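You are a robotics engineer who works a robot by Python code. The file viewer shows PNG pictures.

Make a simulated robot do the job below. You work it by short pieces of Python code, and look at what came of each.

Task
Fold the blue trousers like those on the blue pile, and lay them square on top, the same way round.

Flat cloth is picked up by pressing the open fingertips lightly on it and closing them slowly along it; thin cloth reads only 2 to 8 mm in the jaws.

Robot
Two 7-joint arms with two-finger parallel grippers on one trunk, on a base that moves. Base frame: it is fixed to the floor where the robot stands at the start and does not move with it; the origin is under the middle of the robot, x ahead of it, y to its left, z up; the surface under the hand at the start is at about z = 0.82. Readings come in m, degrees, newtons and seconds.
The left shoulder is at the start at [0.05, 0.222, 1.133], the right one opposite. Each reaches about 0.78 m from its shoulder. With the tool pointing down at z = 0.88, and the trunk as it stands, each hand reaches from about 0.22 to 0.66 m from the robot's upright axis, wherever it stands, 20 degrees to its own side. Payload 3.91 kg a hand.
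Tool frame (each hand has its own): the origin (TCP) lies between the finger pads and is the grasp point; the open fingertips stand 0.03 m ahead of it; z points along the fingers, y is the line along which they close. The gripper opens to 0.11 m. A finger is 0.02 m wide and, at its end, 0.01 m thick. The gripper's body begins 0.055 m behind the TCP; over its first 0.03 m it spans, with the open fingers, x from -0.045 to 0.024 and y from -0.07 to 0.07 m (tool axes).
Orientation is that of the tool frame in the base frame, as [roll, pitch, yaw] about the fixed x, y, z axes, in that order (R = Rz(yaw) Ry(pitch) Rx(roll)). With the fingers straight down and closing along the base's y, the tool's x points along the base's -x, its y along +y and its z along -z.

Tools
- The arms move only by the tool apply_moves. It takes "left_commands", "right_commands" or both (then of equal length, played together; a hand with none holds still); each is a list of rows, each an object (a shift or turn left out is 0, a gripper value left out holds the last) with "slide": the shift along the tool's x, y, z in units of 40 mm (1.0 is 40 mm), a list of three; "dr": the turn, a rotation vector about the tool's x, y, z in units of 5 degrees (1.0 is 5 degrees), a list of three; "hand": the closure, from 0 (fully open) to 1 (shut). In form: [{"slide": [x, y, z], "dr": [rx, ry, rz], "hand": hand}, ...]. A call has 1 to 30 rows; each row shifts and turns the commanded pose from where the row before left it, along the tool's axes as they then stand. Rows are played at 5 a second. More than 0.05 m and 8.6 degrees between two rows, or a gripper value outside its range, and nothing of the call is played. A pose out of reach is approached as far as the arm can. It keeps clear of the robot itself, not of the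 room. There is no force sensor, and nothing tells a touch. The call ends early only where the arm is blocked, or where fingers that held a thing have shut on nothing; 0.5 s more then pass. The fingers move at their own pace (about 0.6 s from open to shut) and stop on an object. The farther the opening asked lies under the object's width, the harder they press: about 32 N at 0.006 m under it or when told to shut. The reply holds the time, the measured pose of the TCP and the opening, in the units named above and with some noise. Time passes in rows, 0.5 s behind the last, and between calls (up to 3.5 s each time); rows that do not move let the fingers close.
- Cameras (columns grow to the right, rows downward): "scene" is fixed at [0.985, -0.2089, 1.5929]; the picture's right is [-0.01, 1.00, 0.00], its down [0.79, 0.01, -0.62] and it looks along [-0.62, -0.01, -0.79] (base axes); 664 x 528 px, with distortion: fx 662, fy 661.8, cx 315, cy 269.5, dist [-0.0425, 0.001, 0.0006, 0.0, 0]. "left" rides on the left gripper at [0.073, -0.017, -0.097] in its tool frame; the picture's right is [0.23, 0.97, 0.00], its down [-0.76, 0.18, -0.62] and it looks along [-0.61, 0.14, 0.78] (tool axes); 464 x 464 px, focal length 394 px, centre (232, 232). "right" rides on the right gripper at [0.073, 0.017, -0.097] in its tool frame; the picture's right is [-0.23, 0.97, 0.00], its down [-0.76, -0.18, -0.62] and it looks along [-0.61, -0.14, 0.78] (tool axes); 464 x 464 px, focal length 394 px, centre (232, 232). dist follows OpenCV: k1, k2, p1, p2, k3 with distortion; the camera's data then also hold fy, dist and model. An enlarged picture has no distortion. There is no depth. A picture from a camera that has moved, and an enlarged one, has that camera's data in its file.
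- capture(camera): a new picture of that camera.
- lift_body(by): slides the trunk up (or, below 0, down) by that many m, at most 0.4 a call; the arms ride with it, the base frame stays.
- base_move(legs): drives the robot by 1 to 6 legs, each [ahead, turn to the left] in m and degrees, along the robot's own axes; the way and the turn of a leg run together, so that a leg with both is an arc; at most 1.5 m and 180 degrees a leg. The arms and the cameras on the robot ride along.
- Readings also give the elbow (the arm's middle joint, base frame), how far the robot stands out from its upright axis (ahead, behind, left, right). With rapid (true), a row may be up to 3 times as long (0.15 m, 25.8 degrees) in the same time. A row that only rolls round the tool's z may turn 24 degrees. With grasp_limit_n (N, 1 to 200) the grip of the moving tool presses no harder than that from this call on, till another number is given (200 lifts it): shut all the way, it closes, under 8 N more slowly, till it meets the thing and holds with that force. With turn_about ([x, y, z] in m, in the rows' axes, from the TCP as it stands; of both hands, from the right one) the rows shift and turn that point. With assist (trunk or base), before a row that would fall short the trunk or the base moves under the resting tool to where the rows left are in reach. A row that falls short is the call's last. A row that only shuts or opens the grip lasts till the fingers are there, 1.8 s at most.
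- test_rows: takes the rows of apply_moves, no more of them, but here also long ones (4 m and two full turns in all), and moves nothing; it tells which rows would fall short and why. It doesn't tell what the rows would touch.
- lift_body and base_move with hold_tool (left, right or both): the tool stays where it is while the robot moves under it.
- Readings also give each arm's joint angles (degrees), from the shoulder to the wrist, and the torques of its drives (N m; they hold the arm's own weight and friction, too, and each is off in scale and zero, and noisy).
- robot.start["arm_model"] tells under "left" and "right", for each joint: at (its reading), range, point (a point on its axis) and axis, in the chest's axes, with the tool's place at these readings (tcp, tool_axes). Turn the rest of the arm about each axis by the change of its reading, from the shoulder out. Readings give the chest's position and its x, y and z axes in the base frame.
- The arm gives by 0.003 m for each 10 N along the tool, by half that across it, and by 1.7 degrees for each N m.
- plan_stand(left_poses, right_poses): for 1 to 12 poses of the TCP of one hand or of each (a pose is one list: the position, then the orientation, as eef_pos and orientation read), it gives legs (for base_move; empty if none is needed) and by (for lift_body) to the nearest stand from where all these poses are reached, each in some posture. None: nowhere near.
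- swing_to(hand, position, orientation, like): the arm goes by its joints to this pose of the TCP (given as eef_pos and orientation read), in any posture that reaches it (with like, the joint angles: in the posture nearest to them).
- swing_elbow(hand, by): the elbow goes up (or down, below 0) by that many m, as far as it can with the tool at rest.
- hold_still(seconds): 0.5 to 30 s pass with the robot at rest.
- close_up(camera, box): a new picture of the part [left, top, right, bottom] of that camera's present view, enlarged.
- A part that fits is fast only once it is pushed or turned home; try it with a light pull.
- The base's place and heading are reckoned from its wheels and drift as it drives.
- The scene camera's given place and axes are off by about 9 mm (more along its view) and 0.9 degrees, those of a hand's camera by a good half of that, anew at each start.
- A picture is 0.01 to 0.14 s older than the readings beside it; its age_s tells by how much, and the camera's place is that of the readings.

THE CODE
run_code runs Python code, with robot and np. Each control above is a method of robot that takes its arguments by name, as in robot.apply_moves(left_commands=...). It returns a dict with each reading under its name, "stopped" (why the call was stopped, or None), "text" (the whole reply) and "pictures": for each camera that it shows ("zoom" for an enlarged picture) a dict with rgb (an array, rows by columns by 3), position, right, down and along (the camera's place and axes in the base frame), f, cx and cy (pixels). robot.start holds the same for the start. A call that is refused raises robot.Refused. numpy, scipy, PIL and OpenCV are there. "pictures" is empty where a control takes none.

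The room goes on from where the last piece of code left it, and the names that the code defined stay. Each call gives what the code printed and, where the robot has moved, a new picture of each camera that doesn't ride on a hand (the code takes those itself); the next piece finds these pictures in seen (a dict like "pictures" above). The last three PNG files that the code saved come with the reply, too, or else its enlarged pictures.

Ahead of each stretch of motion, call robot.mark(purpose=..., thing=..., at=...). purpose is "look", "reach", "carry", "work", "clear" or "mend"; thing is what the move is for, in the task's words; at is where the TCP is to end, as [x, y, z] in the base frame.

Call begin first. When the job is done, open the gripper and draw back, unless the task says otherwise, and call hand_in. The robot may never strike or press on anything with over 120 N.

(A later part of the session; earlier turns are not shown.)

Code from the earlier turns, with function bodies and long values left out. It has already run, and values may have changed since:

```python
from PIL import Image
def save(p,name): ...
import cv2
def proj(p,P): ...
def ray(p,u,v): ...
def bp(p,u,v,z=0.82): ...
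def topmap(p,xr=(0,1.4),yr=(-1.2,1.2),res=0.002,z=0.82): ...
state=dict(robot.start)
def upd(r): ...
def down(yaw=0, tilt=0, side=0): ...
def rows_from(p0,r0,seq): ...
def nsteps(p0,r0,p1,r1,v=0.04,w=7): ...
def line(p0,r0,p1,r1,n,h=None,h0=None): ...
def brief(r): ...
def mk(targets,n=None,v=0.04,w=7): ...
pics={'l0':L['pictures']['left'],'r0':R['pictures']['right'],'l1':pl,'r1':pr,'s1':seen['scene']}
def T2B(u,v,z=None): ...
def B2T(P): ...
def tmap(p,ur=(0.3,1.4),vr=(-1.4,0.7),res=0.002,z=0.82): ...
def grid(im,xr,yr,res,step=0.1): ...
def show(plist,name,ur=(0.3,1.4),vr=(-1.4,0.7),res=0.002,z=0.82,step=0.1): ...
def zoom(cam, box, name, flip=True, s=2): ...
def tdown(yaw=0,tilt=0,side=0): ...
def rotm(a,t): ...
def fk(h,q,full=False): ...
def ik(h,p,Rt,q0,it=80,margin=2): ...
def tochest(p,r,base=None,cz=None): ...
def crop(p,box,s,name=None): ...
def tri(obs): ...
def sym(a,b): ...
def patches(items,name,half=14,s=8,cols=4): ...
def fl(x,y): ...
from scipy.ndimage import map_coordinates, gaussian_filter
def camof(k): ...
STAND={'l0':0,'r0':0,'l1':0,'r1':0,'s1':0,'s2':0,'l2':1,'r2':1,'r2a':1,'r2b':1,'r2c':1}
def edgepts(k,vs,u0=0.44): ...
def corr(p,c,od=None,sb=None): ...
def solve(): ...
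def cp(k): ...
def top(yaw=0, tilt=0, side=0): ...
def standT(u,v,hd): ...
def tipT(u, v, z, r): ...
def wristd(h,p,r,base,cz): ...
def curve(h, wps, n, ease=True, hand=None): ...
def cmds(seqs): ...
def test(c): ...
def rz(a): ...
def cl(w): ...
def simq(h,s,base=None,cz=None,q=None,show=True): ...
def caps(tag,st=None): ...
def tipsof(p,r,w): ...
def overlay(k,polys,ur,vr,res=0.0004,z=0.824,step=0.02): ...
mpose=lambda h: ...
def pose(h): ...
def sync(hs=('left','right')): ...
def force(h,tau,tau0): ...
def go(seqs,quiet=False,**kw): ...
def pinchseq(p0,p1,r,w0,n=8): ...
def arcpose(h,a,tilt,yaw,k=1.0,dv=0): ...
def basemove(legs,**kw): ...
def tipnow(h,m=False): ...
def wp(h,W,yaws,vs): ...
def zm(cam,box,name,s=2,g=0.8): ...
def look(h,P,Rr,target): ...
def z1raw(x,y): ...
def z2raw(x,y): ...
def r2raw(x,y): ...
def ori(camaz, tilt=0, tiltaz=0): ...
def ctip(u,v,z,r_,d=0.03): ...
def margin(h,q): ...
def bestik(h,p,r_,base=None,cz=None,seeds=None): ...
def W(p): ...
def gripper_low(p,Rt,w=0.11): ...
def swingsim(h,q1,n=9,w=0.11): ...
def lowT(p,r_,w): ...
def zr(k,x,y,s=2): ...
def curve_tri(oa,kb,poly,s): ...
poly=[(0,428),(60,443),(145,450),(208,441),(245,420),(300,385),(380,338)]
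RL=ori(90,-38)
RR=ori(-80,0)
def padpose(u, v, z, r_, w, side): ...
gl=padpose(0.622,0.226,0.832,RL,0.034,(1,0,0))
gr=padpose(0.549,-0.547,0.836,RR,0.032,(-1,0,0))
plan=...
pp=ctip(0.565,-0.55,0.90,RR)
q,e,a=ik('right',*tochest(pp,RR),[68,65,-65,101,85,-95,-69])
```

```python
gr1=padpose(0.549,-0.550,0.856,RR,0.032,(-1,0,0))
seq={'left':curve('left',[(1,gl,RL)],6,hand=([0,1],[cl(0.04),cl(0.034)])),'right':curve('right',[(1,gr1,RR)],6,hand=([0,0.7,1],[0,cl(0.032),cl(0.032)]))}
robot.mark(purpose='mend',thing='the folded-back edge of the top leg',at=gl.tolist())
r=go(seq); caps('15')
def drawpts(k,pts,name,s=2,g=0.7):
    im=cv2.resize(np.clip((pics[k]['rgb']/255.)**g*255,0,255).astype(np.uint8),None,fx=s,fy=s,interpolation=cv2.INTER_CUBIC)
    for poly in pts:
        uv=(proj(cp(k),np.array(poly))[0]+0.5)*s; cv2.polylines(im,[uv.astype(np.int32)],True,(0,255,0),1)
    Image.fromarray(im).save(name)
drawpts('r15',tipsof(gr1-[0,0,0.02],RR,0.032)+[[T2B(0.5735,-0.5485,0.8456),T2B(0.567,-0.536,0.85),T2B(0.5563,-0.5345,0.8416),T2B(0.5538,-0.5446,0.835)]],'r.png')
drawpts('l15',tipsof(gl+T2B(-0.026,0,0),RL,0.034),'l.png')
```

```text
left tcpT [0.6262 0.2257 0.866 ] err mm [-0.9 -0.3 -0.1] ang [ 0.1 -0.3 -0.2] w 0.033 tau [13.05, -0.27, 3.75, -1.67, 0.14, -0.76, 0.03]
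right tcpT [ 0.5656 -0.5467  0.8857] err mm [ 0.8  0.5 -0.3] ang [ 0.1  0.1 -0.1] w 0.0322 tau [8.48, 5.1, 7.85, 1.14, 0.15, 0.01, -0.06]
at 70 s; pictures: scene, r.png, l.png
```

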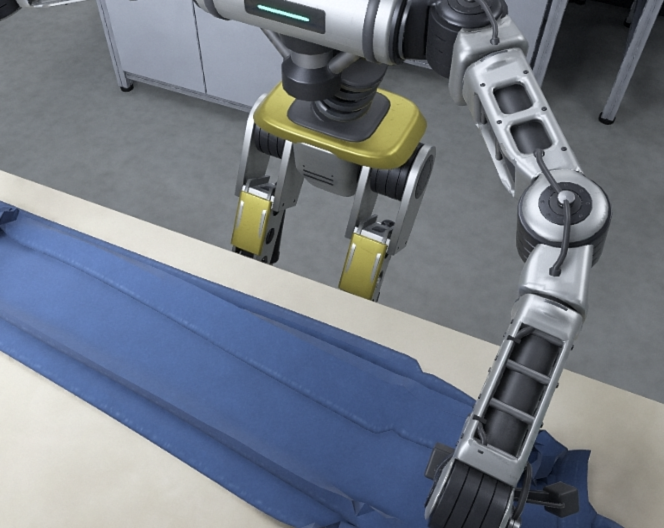

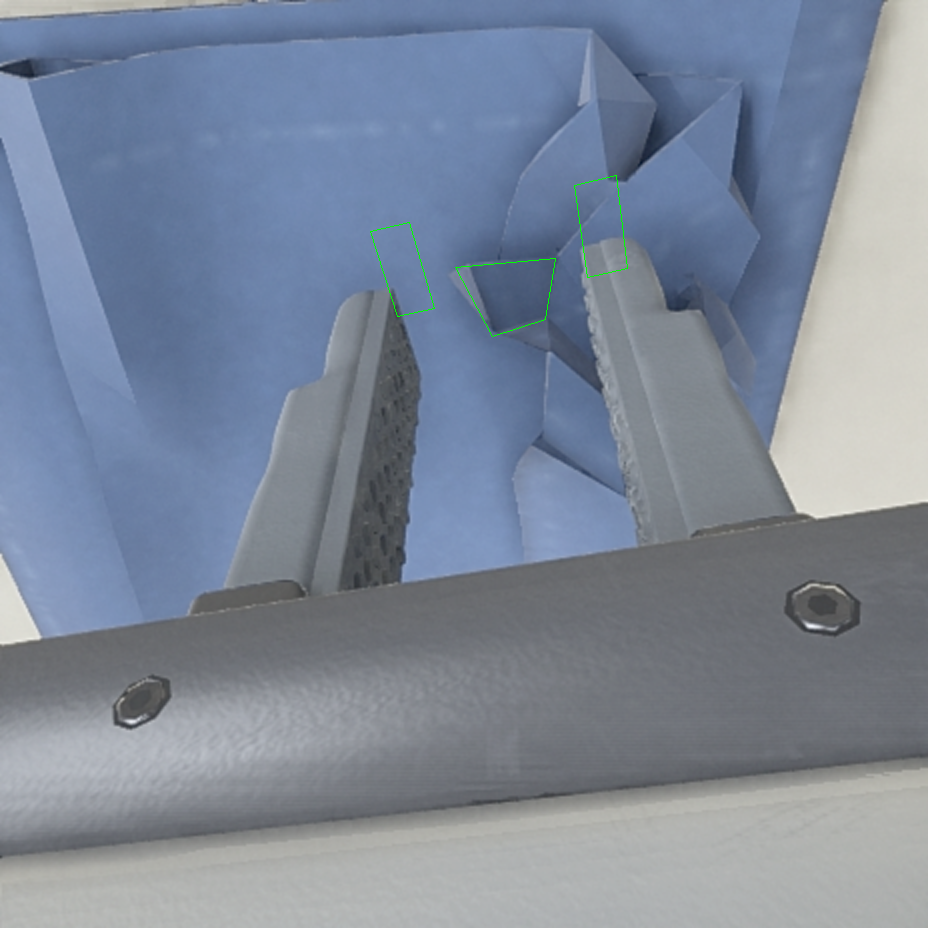

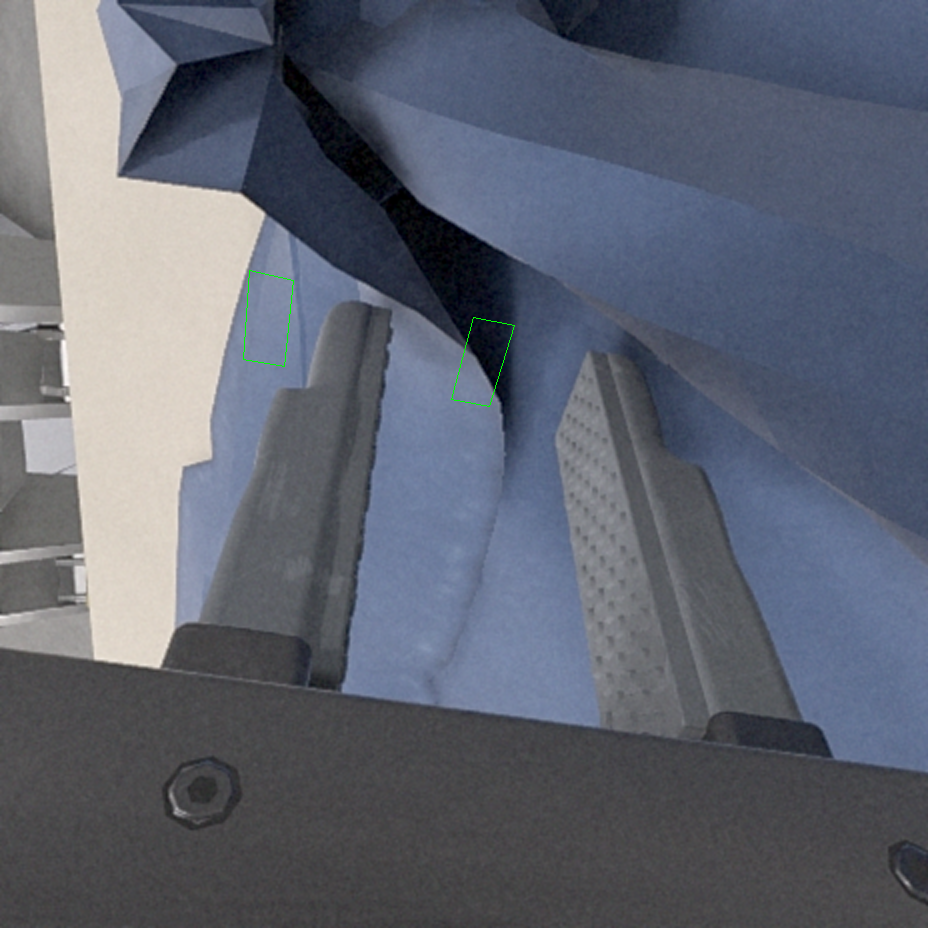

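```python
for a,b in[((628,567),(500,402)),((570,455),(477,358)),((387,158),(383,206)),((145,59),(241,192)),((467,120),(420,207))]:
    Xp,e=tri([zr('l14a',*a),zr('l15',*b)]); print(np.round(B2T(Xp),4),e)
Xp,e=tri([zr('l14',426,505),zr('l15',428,677)]); print('notch',np.round(B2T(Xp),4),e)
pics['l15a']=zm('left',[170,90,330,250],'z2.png',g=0.6)
```

```text
[0.6065 0.222  0.832 ] [array([1.5, 0.1]), array([-0.8, -0.1])]
[0.6033 0.2335 0.8411] [array([4.7, 0.4]), array([-2.4, -0.2])]
[0.5762 0.2507 0.8403] [array([2.3, 0.9]), array([-1.1, -0.4])]
[0.5813 0.2605 0.8774] [array([2.3, 1.7]), array([-1.2, -0.8])]
[0.5931 0.2593 0.8525] [array([2.7, 0.9]), array([-1.4, -0.4])]
notch [0.609  0.131  0.8273] [array([-0.6, -0.1]), array([0.8, 0.1])]
at 70 s; pictures: z2.png
```

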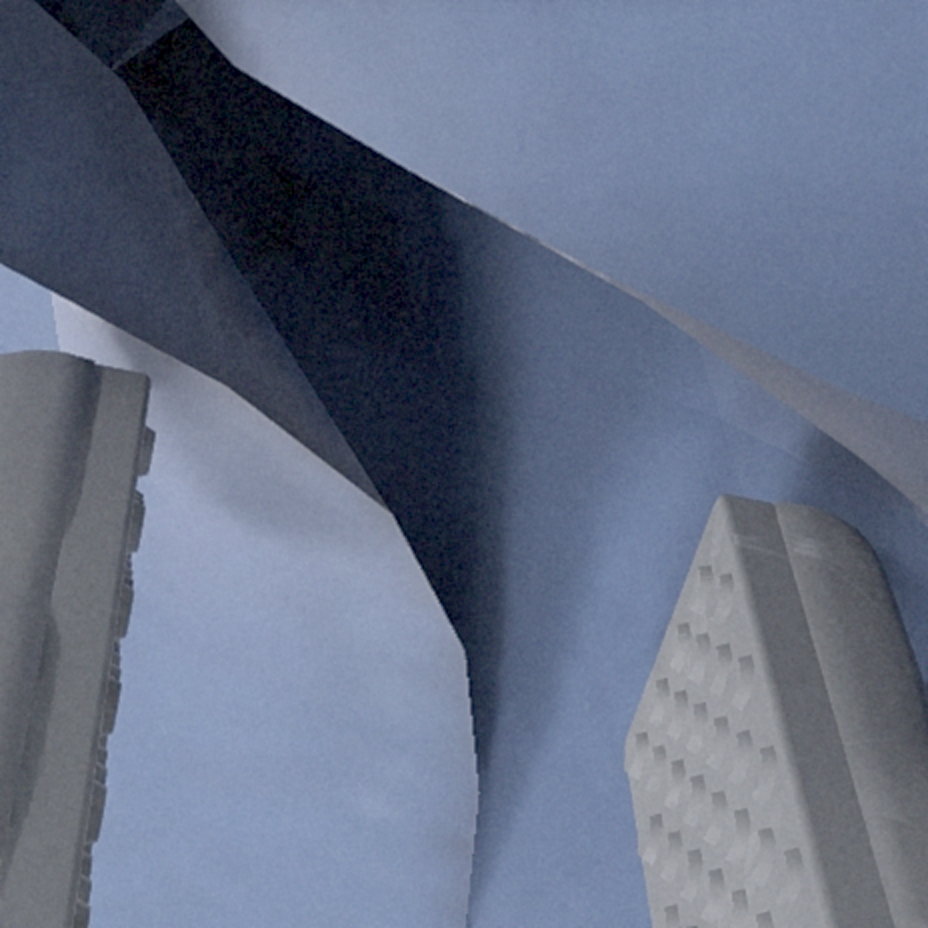

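```python
wl=0.04
sL=[(padpose(u,v,z,RL,wl,(1,0,0)),RL,cl(wl)) for u,v,z in[(0.617,0.231,0.830),(0.610,0.236,0.8285),(0.601,0.236,0.8285),(0.592,0.234,0.829),(0.588,0.230,0.831),(0.588,0.226,0.834)]]
gr=padpose(0.549,-0.546,0.835,RR,0.032,(-1,0,0))
sR=curve('right',[(1,gr,RR)],4)+[(gr,RR,None)]*2
r=go({'left':sL,'right':sR}); caps('16'); zm('left',[150,90,330,270],'z2.png',g=0.6);
```

```text
left tcpT [0.5896 0.2257 0.8696] err mm [-1.1 -0.3 -0.4] ang [ 0.1 -0.  -0.2] w 0.04 tau [12.4, 0.68, 4.92, -0.78, 0.32, -0.78, 0.13]
right tcpT [ 0.5654 -0.5426  0.8652] err mm [0.6 0.6 0.2] ang [ 0.1  0.1 -0.1] w 0.0322 tau [8.58, 5.7, 7.9, 1.15, 0.11, 0.0, -0.06]
at 72 s; pictures: scene, l.png, r.png, z2.png
```

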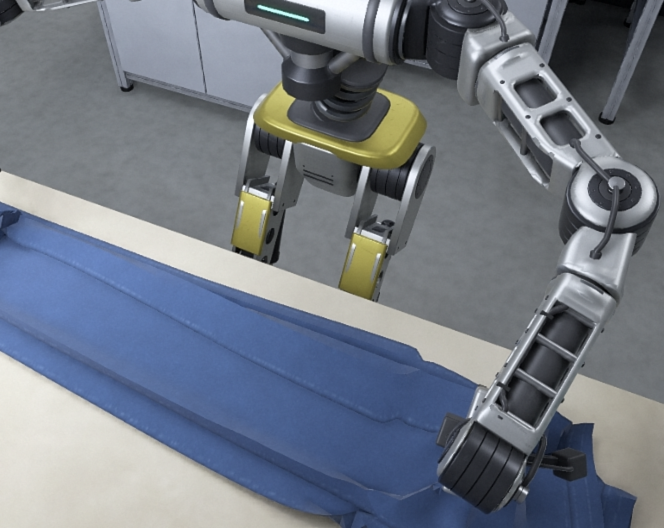

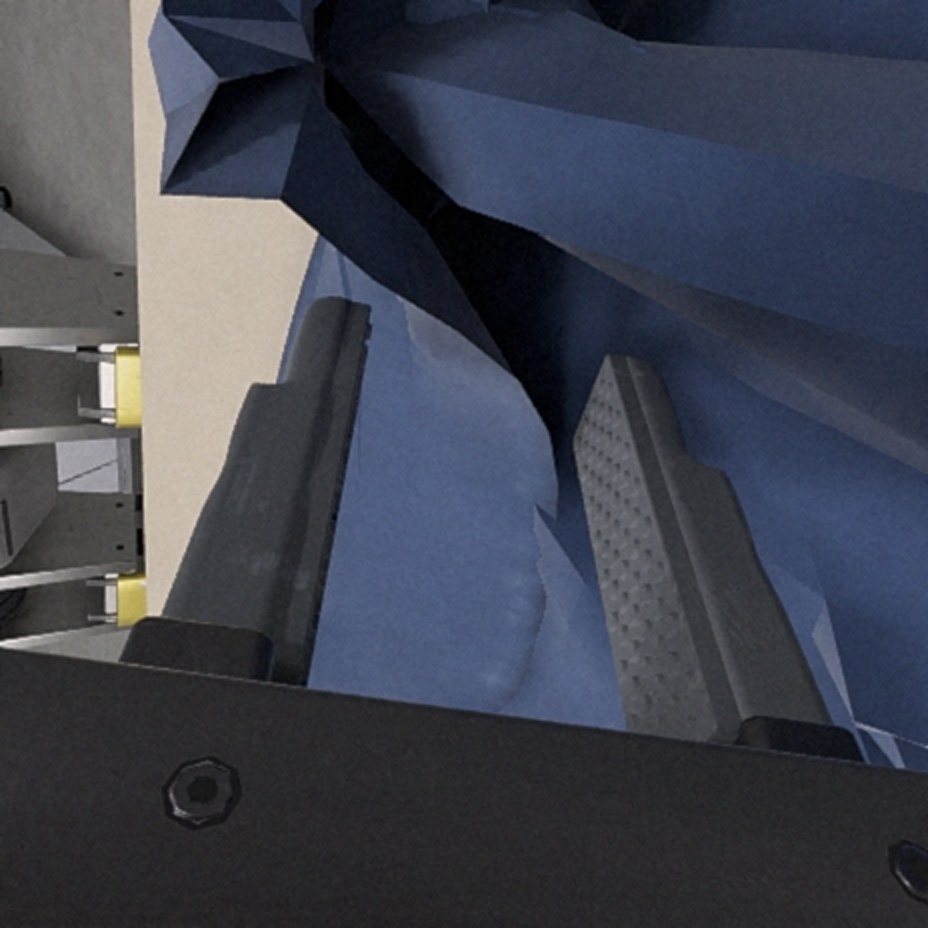

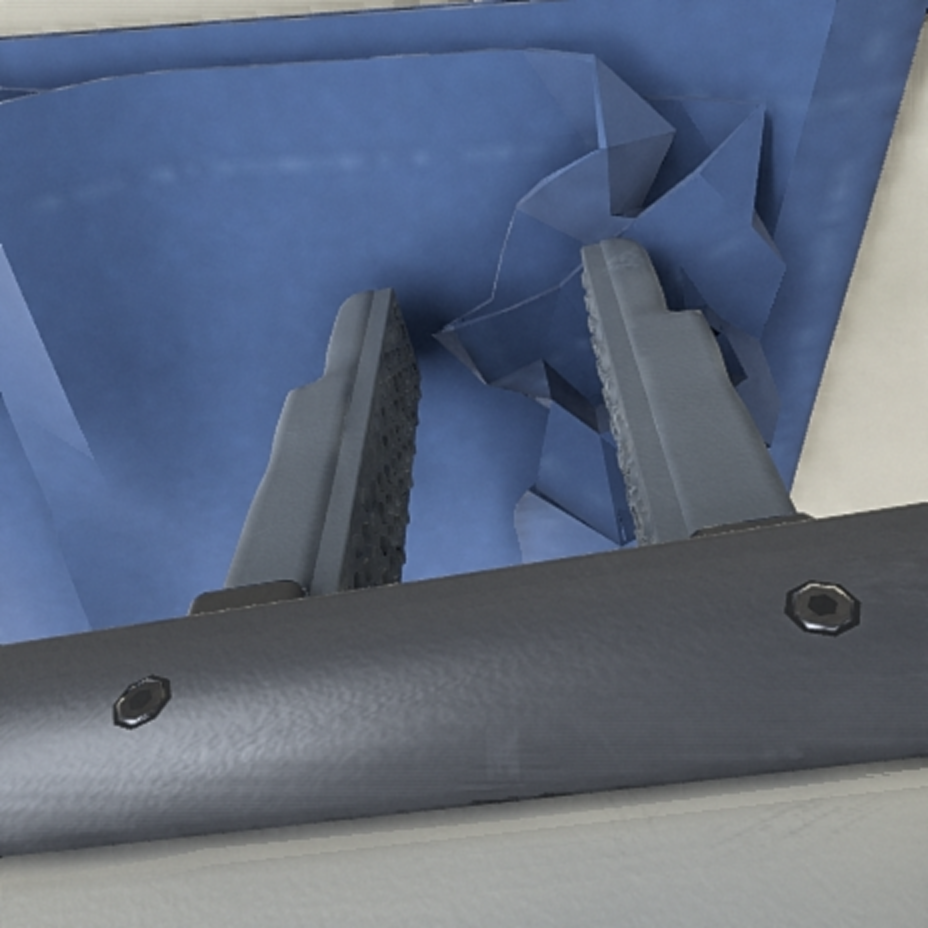

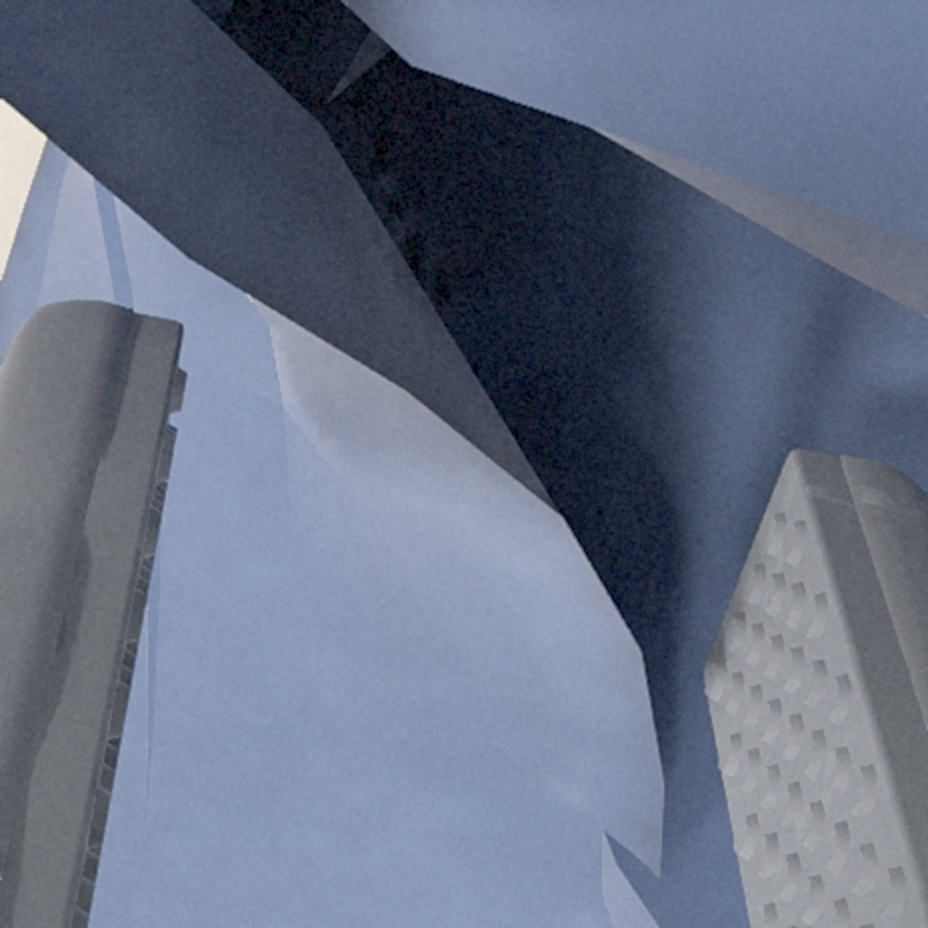

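```python
for (x,y),z in[((552,447),0.832),((522,382),0.841),((428,232),0.84),((282,200),0.877),((556,515),0.829)]:
    print(np.round(B2T(bp(*zr('l16',x,y),z)),4))
pics['s16']=seen['scene']; STAND['s16']=0
show([cp('s16')],'m2.png',ur=(0.4,0.9),vr=(-0.62,0.48),res=0.0009,z=0.828,step=0.05)
print([np.round(B2T(np.array(t)),4) for t in tipsof(*mpose('left'),0.04)[0]+tipsof(*mpose('left'),0.04)[1]])
```

```text
[0.5818 0.2166 0.832 ]
[0.5754 0.2317 0.841 ]
[0.5476 0.2481 0.84  ]
[0.5484 0.2599 0.877 ]
[0.5869 0.2002 0.829 ]
[array([0.5553, 0.2163, 0.8583]), array([0.5554, 0.2353, 0.8583]), array([0.5491, 0.2354, 0.8632]), array([0.549 , 0.2164, 0.8632]), array([0.5868, 0.2163, 0.8336]), array([0.5869, 0.2353, 0.8337]), array([0.5932, 0.2353, 0.8287]), array([0.5931, 0.2163, 0.8287])]
at 72 s; pictures: m2.png
```

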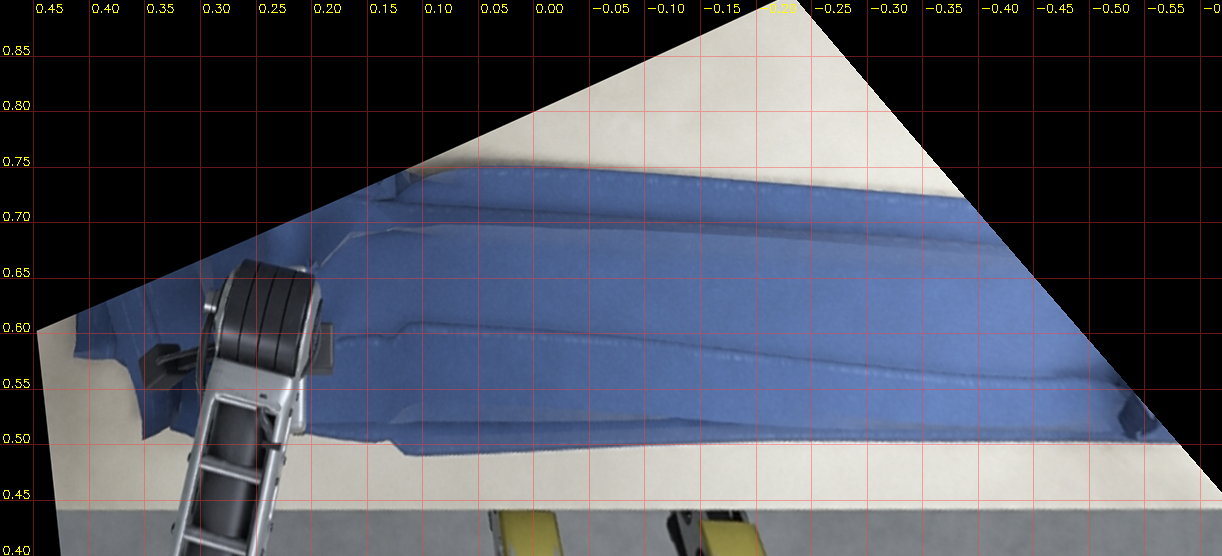

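```python
sL=[(padpose(u,v,z,RL,w,(1,0,0)),RL,cl(w)) for u,v,z,w in[(0.586,0.234,0.8355,0.04),(0.579,0.238,0.8355,0.04),(0.572,0.238,0.8355,0.04),(0.568,0.236,0.8355,0.034),(0.567,0.235,0.8355,0.026),(0.567,0.235,0.8355,0.018),(0.567,0.235,0.836,0.013)]]
sL+=[(padpose(0.567,0.235,0.837,RL,0.003,(1,0,0)),RL,1.0)]*3
sR=[(padpose(0.549,-0.546,0.8345,RR,w,(-1,0,0)),RR,cl(w)) for w in[0.032,0.032,0.032,0.028,0.023,0.018,0.013]]+[(padpose(0.549,-0.546,0.8345,RR,0.003,(-1,0,0)),RR,1.0)]*3
r=go({'left':sL,'right':sR}); caps('17')
```

```text
left tcpT [0.583  0.2346 0.8614] err mm [-1.3 -0.4 -0.2] ang [ 0.1 -0.  -0.2] w 0.0029 tau [11.85, 0.69, 5.0, -1.1, 0.23, -0.57, 0.05]
right tcpT [ 0.5512 -0.5457  0.865 ] err mm [0.8 0.  0.5] ang [ 0.1  0.1 -0.1] w 0.0029 tau [7.47, 5.15, 7.72, 0.79, 0.07, -0.05, -0.1]
at 74 s; pictures: scene, l.png, r.png
```

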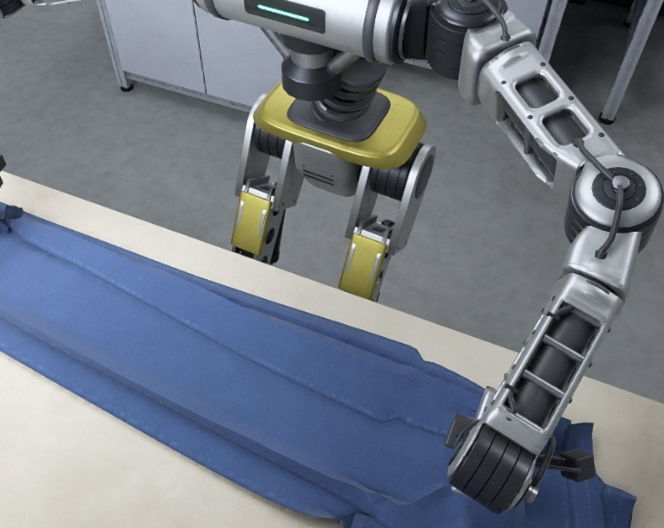

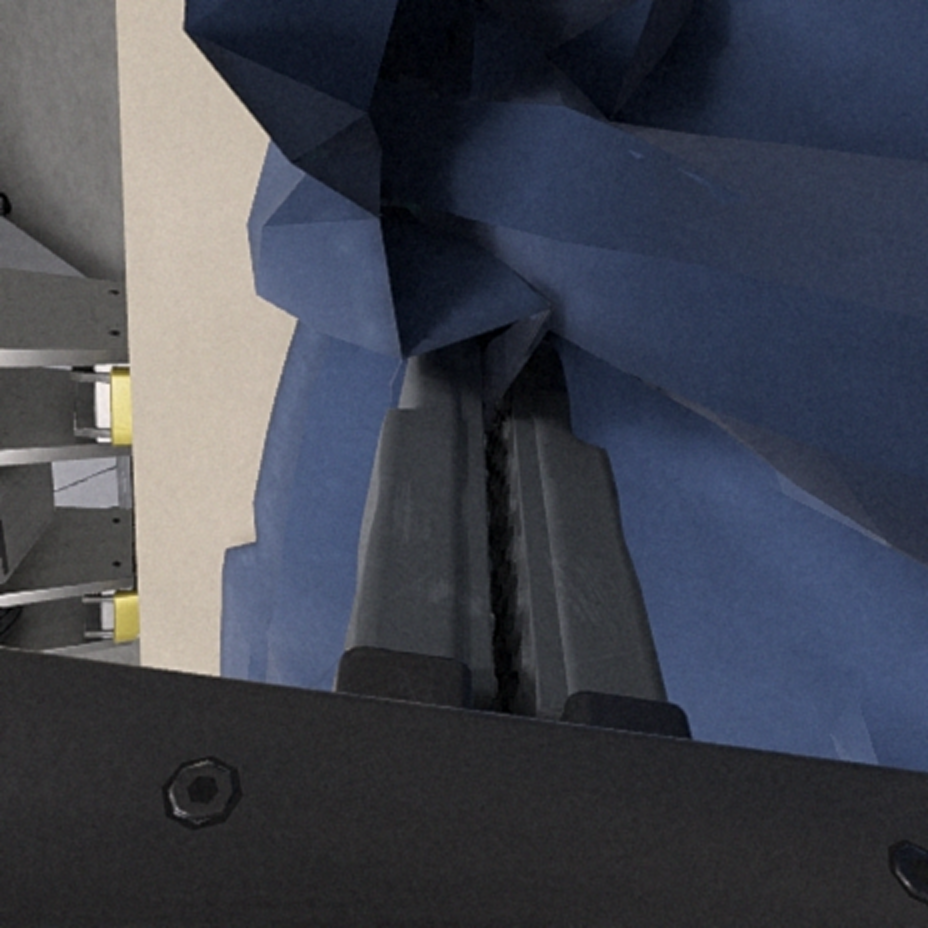

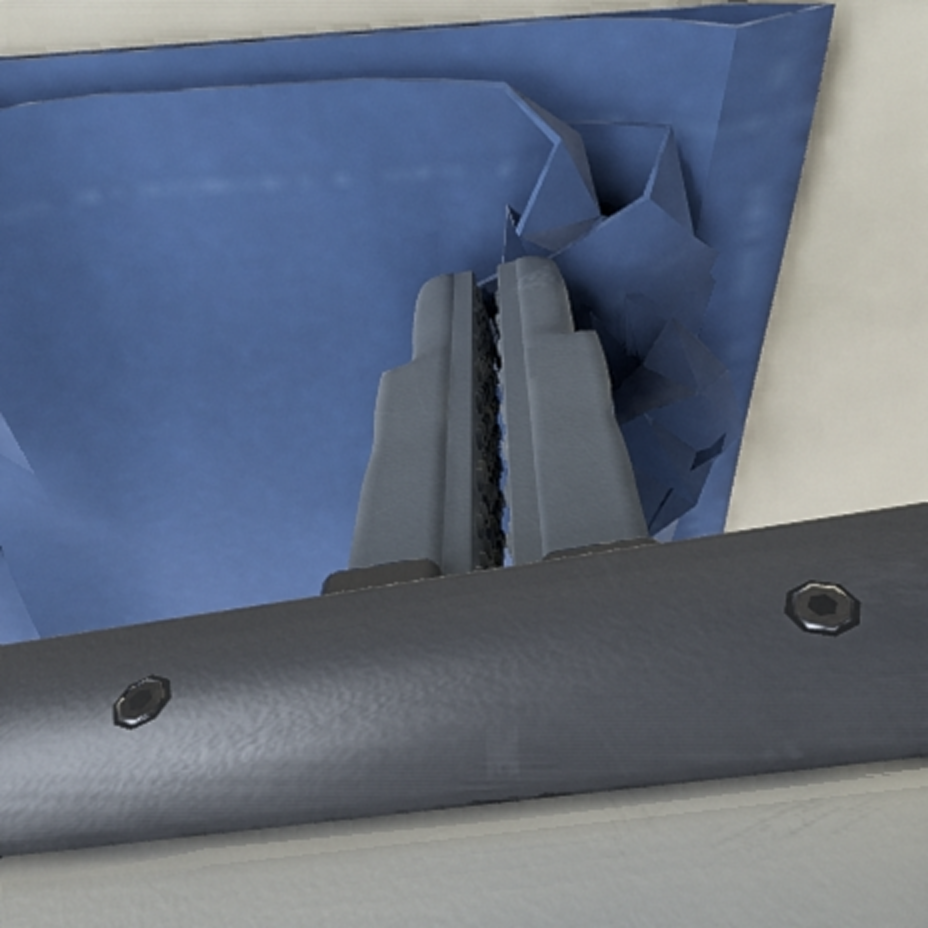

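```python
seq={'left':curve('left',[(0.5,ctip(0.555,0.236,0.88,ori(90,-25)),ori(90,-25)),(1,ctip(0.56,0.238,0.93,ori(90,-8)),ori(90,-8))],8),
     'right':curve('right',[(0.5,ctip(0.545,-0.555,0.88,ori(-85,3)),ori(-85,3)),(1,ctip(0.555,-0.57,0.93,ori(-90,5)),ori(-90,5))],8)}
robot.mark(purpose='mend',thing='the top leg of the blue trousers',at=seq['right'][-1][0].tolist())
r=go(seq); caps('18')
```

```text
left tcpT [0.5636 0.2378 0.9592] err mm [-0.6 -0.2 -0.5] ang [-0.1  0.3  0.1] w 0.0029 tau [8.7, -1.52, 6.59, -1.12, 0.1, -0.41, 0.09]
right tcpT [ 0.5531 -0.5695  0.9603] err mm [0.7 0.5 0.4] ang [-0.2 -0.2  0.2] w 0.0029 tau [7.07, 4.56, 7.53, -0.45, -0.17, 0.04, 0.01]
at 77 s; pictures: scene, l.png, r.png
```

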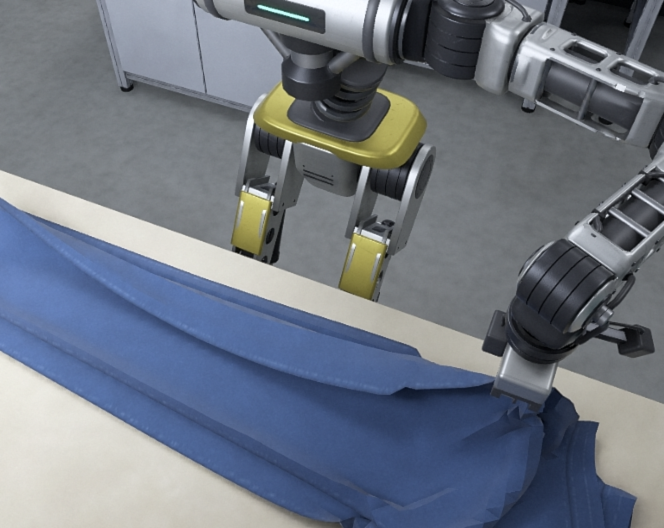

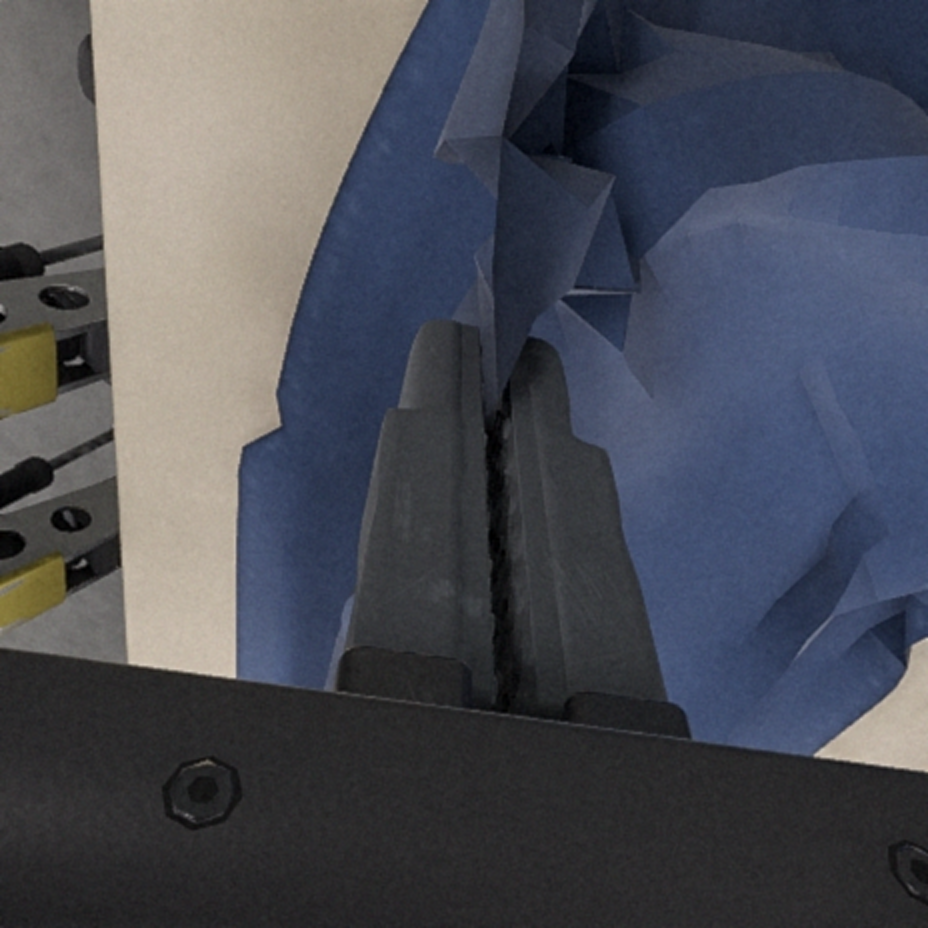

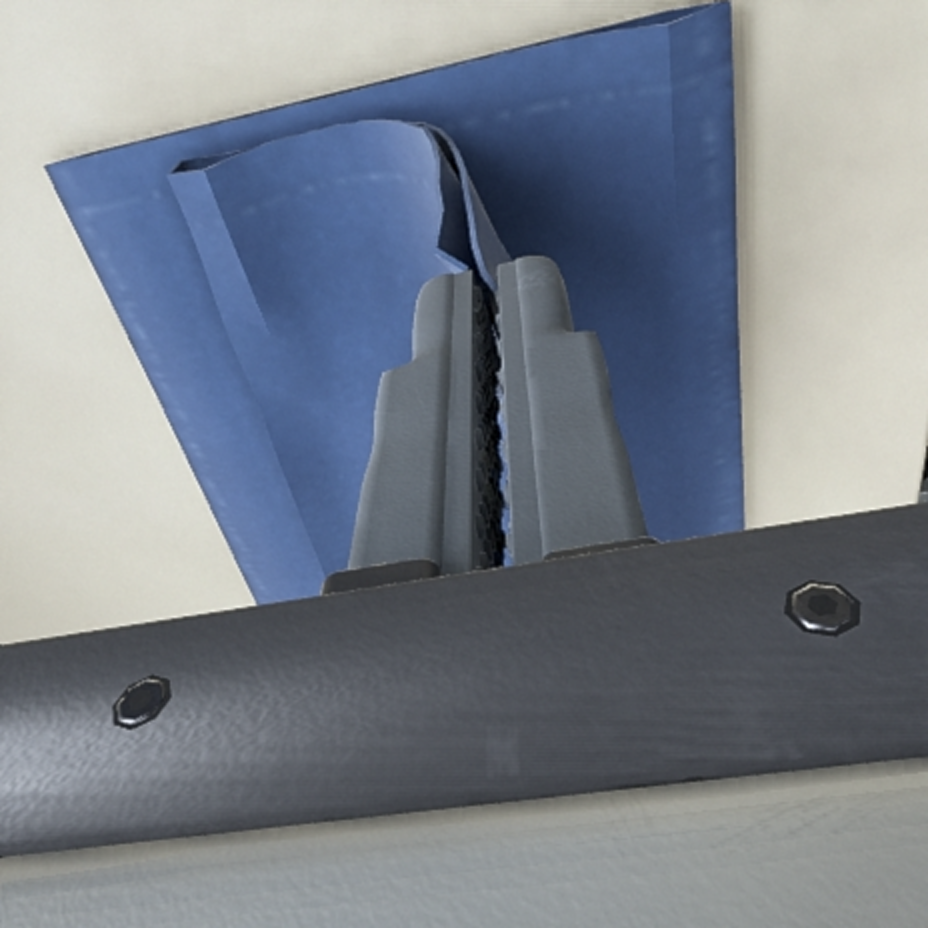

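```python
seq={'left':curve('left',[(0.35,ctip(0.62,0.24,1.01,ori(90,5)),ori(90,5)),(0.7,ctip(0.70,0.24,1.058,ori(90,13)),ori(90,13)),(1,ctip(0.772,0.24,1.068,ori(90,18)),ori(90,18))],10),
     'right':curve('right',[(0.35,ctip(0.62,-0.582,1.02,ori(-90,12)),ori(-90,12)),(0.7,ctip(0.70,-0.586,1.07,ori(-90,18)),ori(-90,18)),(1,ctip(0.76,-0.586,1.08,ori(-90,22)),ori(-90,22))],10)}
if test(cmds(seq)):
    robot.mark(purpose='mend',thing='the top leg of the blue trousers',at=seq['right'][-1][0].tolist())
    r=go(seq); caps('19')
```

```text
left_commands 10 max step 0.033 m 4.0 deg
right_commands 10 max step 0.035 m 2.3 deg
every row is in reach
left tcpT [0.7625 0.239  1.0955] err mm [-0.2 -1.  -1. ] ang [ 0.3  0.2 -0.3] w 0.0029 tau [13.69, -2.23, 5.35, -0.57, -0.35, 0.42, 0.07]
right tcpT [ 0.7495 -0.5853  1.1082] err mm [0.7 0.7 0.4] ang [-0.   0.2  0.2] w 0.0029 tau [12.56, 1.16, 5.94, 2.22, -0.33, 0.55, 0.01]
at 81 s; pictures: scene, l.png, r.png
```

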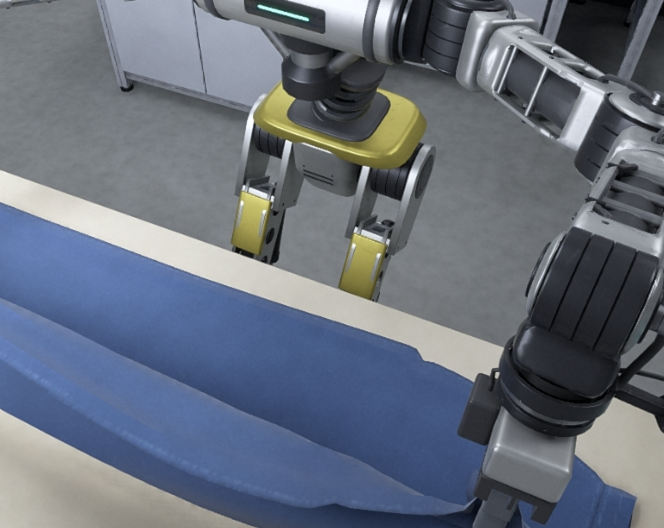

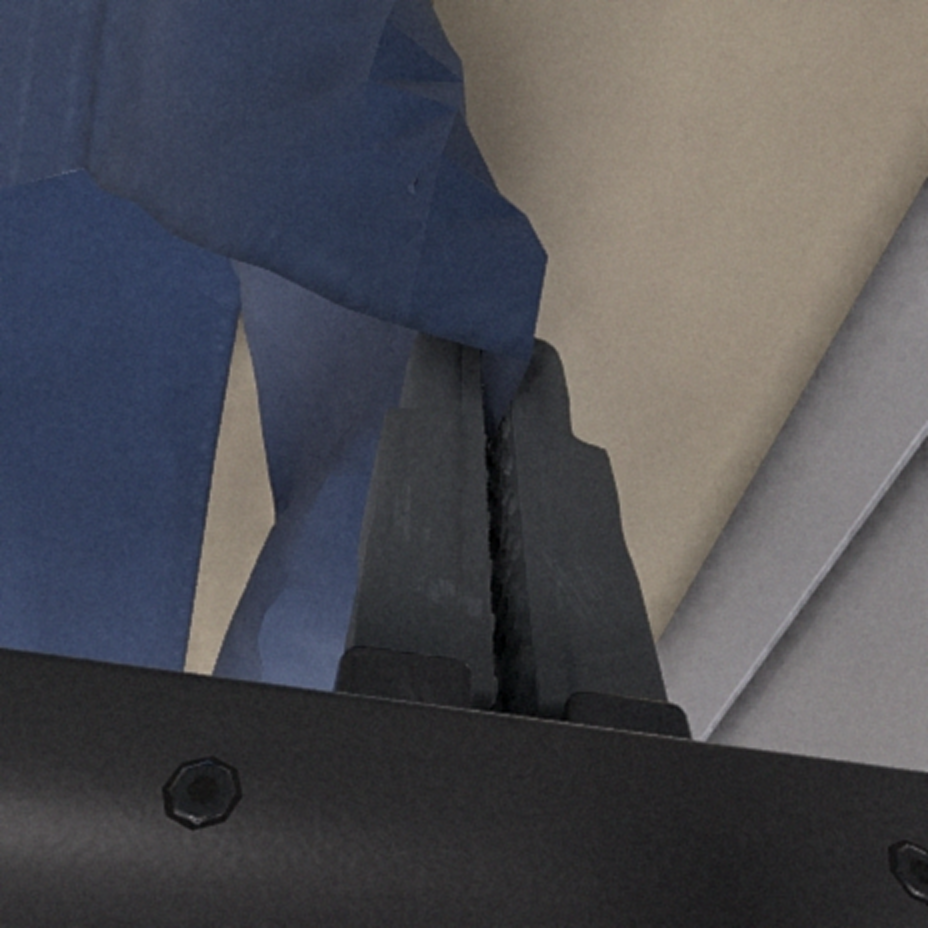

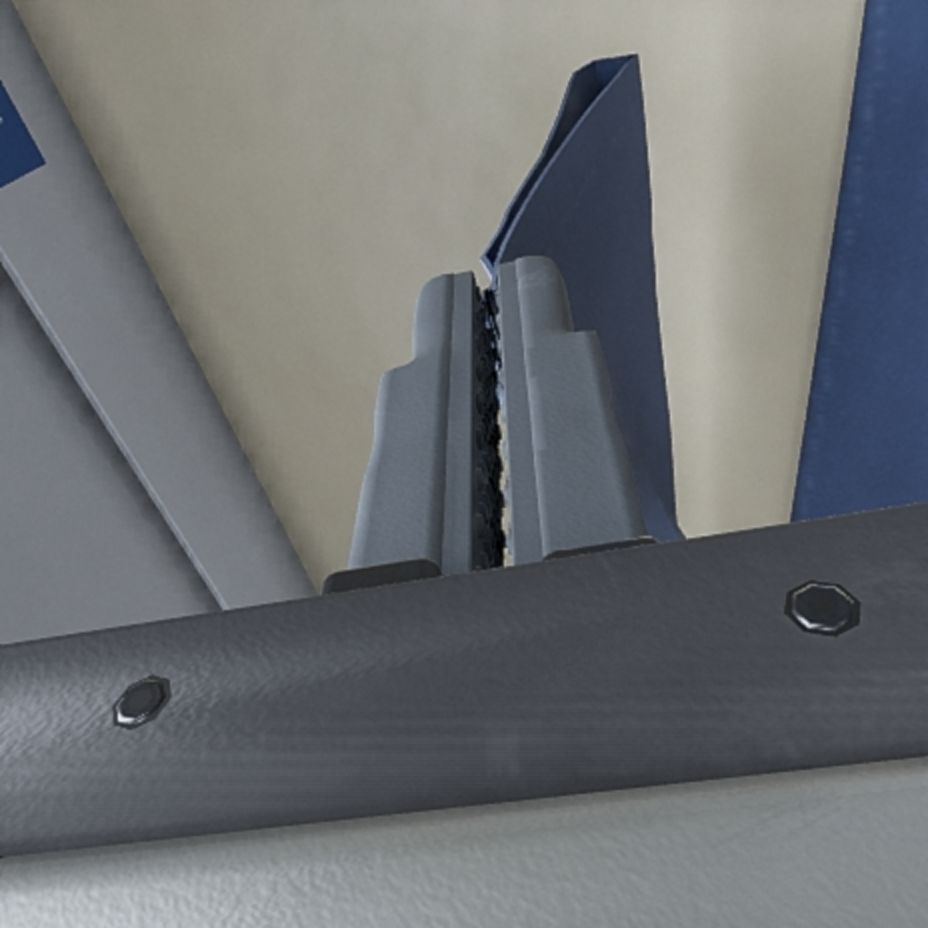

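```python
tau0={h:state[h+'_joint torques'] for h in('left','right')}
seq={'left':curve('left',[(1,ctip(0.768,0.243,1.066,ori(90,45)),ori(90,45))],6),
     'right':curve('right',[(1,ctip(0.745,-0.597,1.06,ori(-90,45)),ori(-90,45))],6)}
if test(cmds(seq)):
    r=go(seq); caps('20'); zm('scene',[0,250,560,528],'z1.png',1.6)
```

```text
left_commands 6 max step 0.004 m 5.5 deg
right_commands 6 max step 0.008 m 4.7 deg
every row is in reach
left tcpT [0.7458 0.2421 1.0863] err mm [-1.  -0.9 -0.9] ang [ 0.2  0.2 -0.2] w 0.0029 tau [10.76, -1.19, 7.14, -1.95, -0.51, 0.5, -0.01]
right tcpT [ 0.7239 -0.5954  1.0807] err mm [ 0.1  1.6 -0.5] ang [-0.3 -0.4  0.2] w 0.0029 tau [10.4, 4.75, 8.77, -0.45, -0.73, 0.74, -0.13]
at 87 s; pictures: scene, l.png, r.png, z1.png
```

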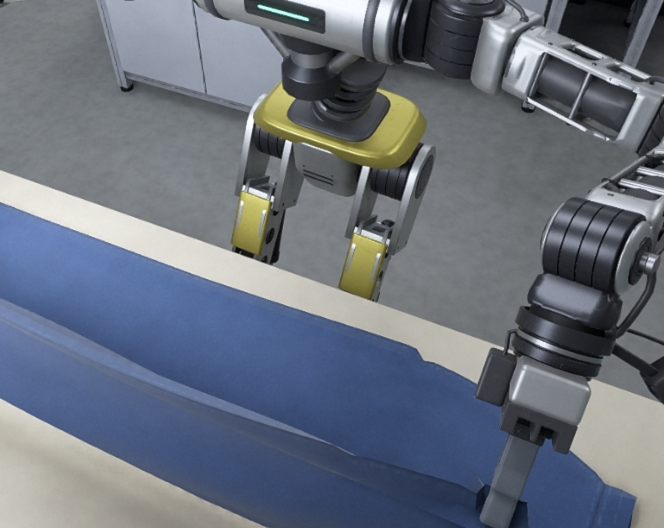

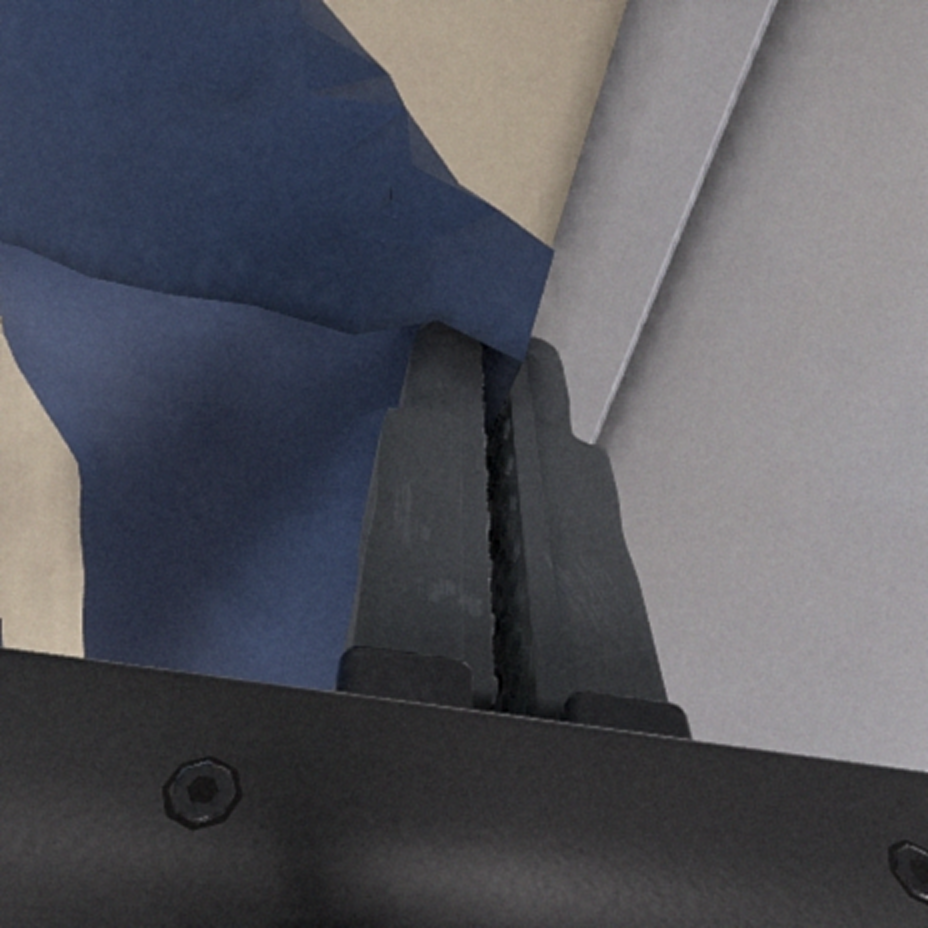

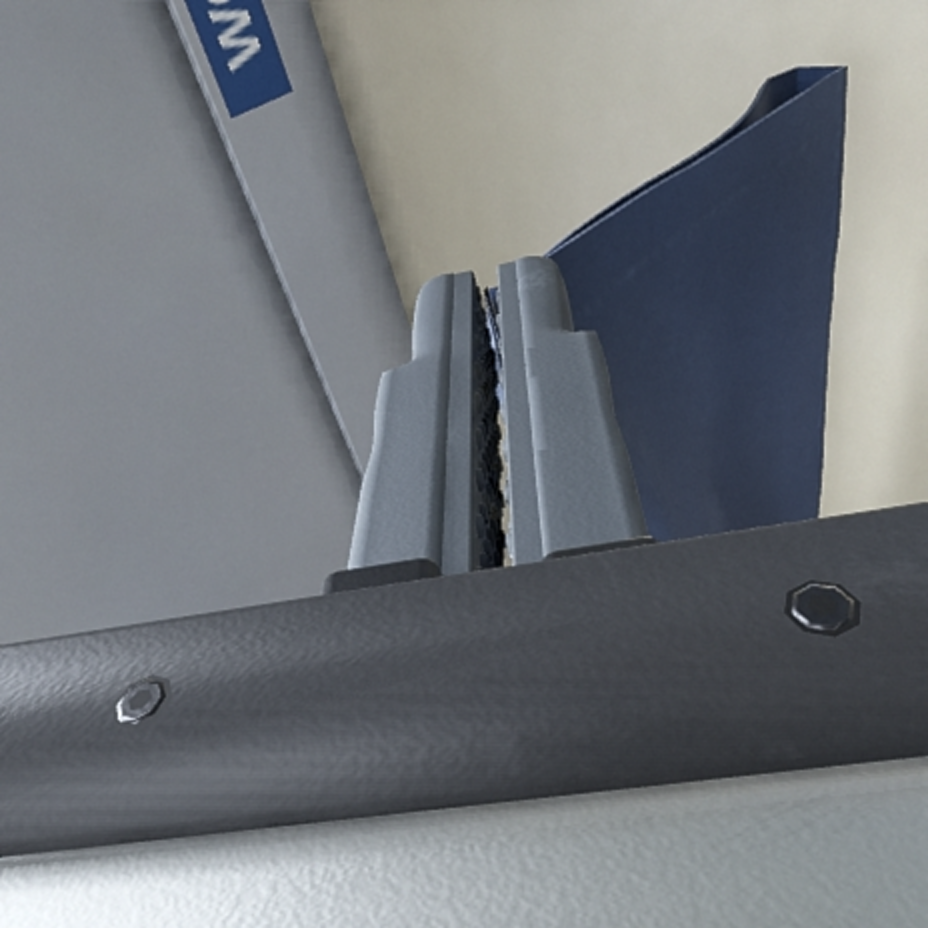

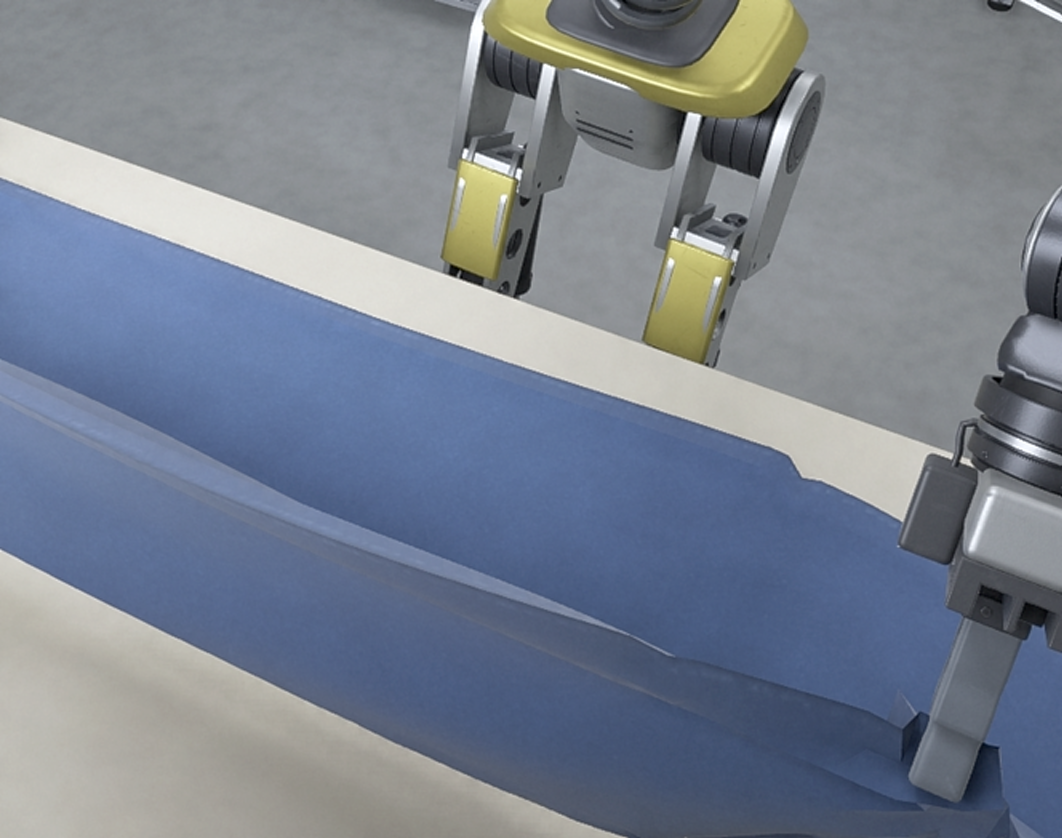

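```python
pics['s20']=seen['scene']; STAND['s20']=0
def outer_edge(k,vs,z=0.824,u0=0.44,u1=0.66):
    out=[]; p=cp(k); f=p['rgb'].astype(float); bl=f[...,2]-f[...,0]
    for v in vs:
        us=np.arange(u0,u1,0.0005*np.sign(u1-u0)); uv,_=proj(p,np.array([T2B(u,v,z) for u in us])); b=map_coordinates(bl,[uv[:,1],uv[:,0]],order=1)
        i=np.argmax(b>22); out.append((round(float(v),3),round(float(us[i]),3)))
    return out
print(outer_edge('s20',[0.40,0.38,0.22,0.2,0.16,0.14,0.11,0,-0.1,-0.2,-0.3,-0.4,-0.5,-0.55],u0=0.445))
WL=[(0.15,0.752,1.06,46),(0.35,0.715,1.035,48),(0.6,0.648,0.978,52),(0.85,0.575,0.903,55),(1,0.548,0.872,56)]
WR=[(0.15,0.712,1.022,46),(0.35,0.662,0.992,48),(0.6,0.605,0.948,52),(0.85,0.550,0.892,55),(1,0.532,0.868,56)]
seq={'left':curve('left',[(t,ctip(u,0.243,z,ori(90,tl)),ori(90,tl)) for t,u,z,tl in WL],14),
     'right':curve('right',[(t,ctip(u,-0.597,z,ori(-90,tl)),ori(-90,tl)) for t,u,z,tl in WR],14)}
if test(cmds(seq)):
    robot.mark(purpose='mend',thing='the top leg of the blue trousers',at=ctip(0.515,-0.59,0.835,ori(-90,56)).tolist())
    r=go(seq); brief(r); caps('21'); pics['s21']=zm('scene',[0,150,664,528],'z1.png',1.8); STAND['s21']=0
```

```text
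[(0.4, 0.576), (0.38, 0.576), (0.22, 0.527), (0.2, 0.507), (0.16, 0.501), (0.14, 0.501), (0.11, 0.489), (0.0, 0.492), (-0.1, 0.497), (-0.2, 0.5), (-0.3, 0.5), (-0.4, 0.5), (-0.5, 0.501), (-0.55, 0.5)]
left_commands 14 max step 0.038 m 1.4 deg
right_commands 14 max step 0.028 m 1.4 deg
every row is in reach
left tcpT [0.5229 0.2424 0.8886] err mm [-0.3 -0.6 -0.2] ang [ 0.2 -0.3 -0.2] w 0.0029 tau [0.69, -1.44, 5.58, 0.05, -0.13, 0.05, 0.01]
right tcpT [ 0.508  -0.5961  0.8845] err mm [ 0.9  0.9 -0.3] ang [-0.2 -0.1  0. ] w 0.0029 tau [2.26, 5.4, 6.22, 0.4, -0.33, -0.5, -0.07]
t 90.1 stopped None
left [0.576, 0.0188, 0.8886] [123.8, -0.3, 66.8] 0.0029 q [95.5, 118.5, -127.7, 132.3, 10.5, -23.4, -25.5]
right [0.2347, -0.7472, 0.8845] [-123.8, -0.1, -113.0] 0.0029 q [67.5, 105.7, -106.0, 128.5, -11.0, -20.9, 4.0]
base [0.0858, -0.2147, -26.3] out [0.4, 0.29, 0.56, 0.58] chest [0.0855, -0.2173, 1.1335] trunk [-0.375, 0.107]
at 90 s; pictures: scene, l.png, r.png, z1.png
```

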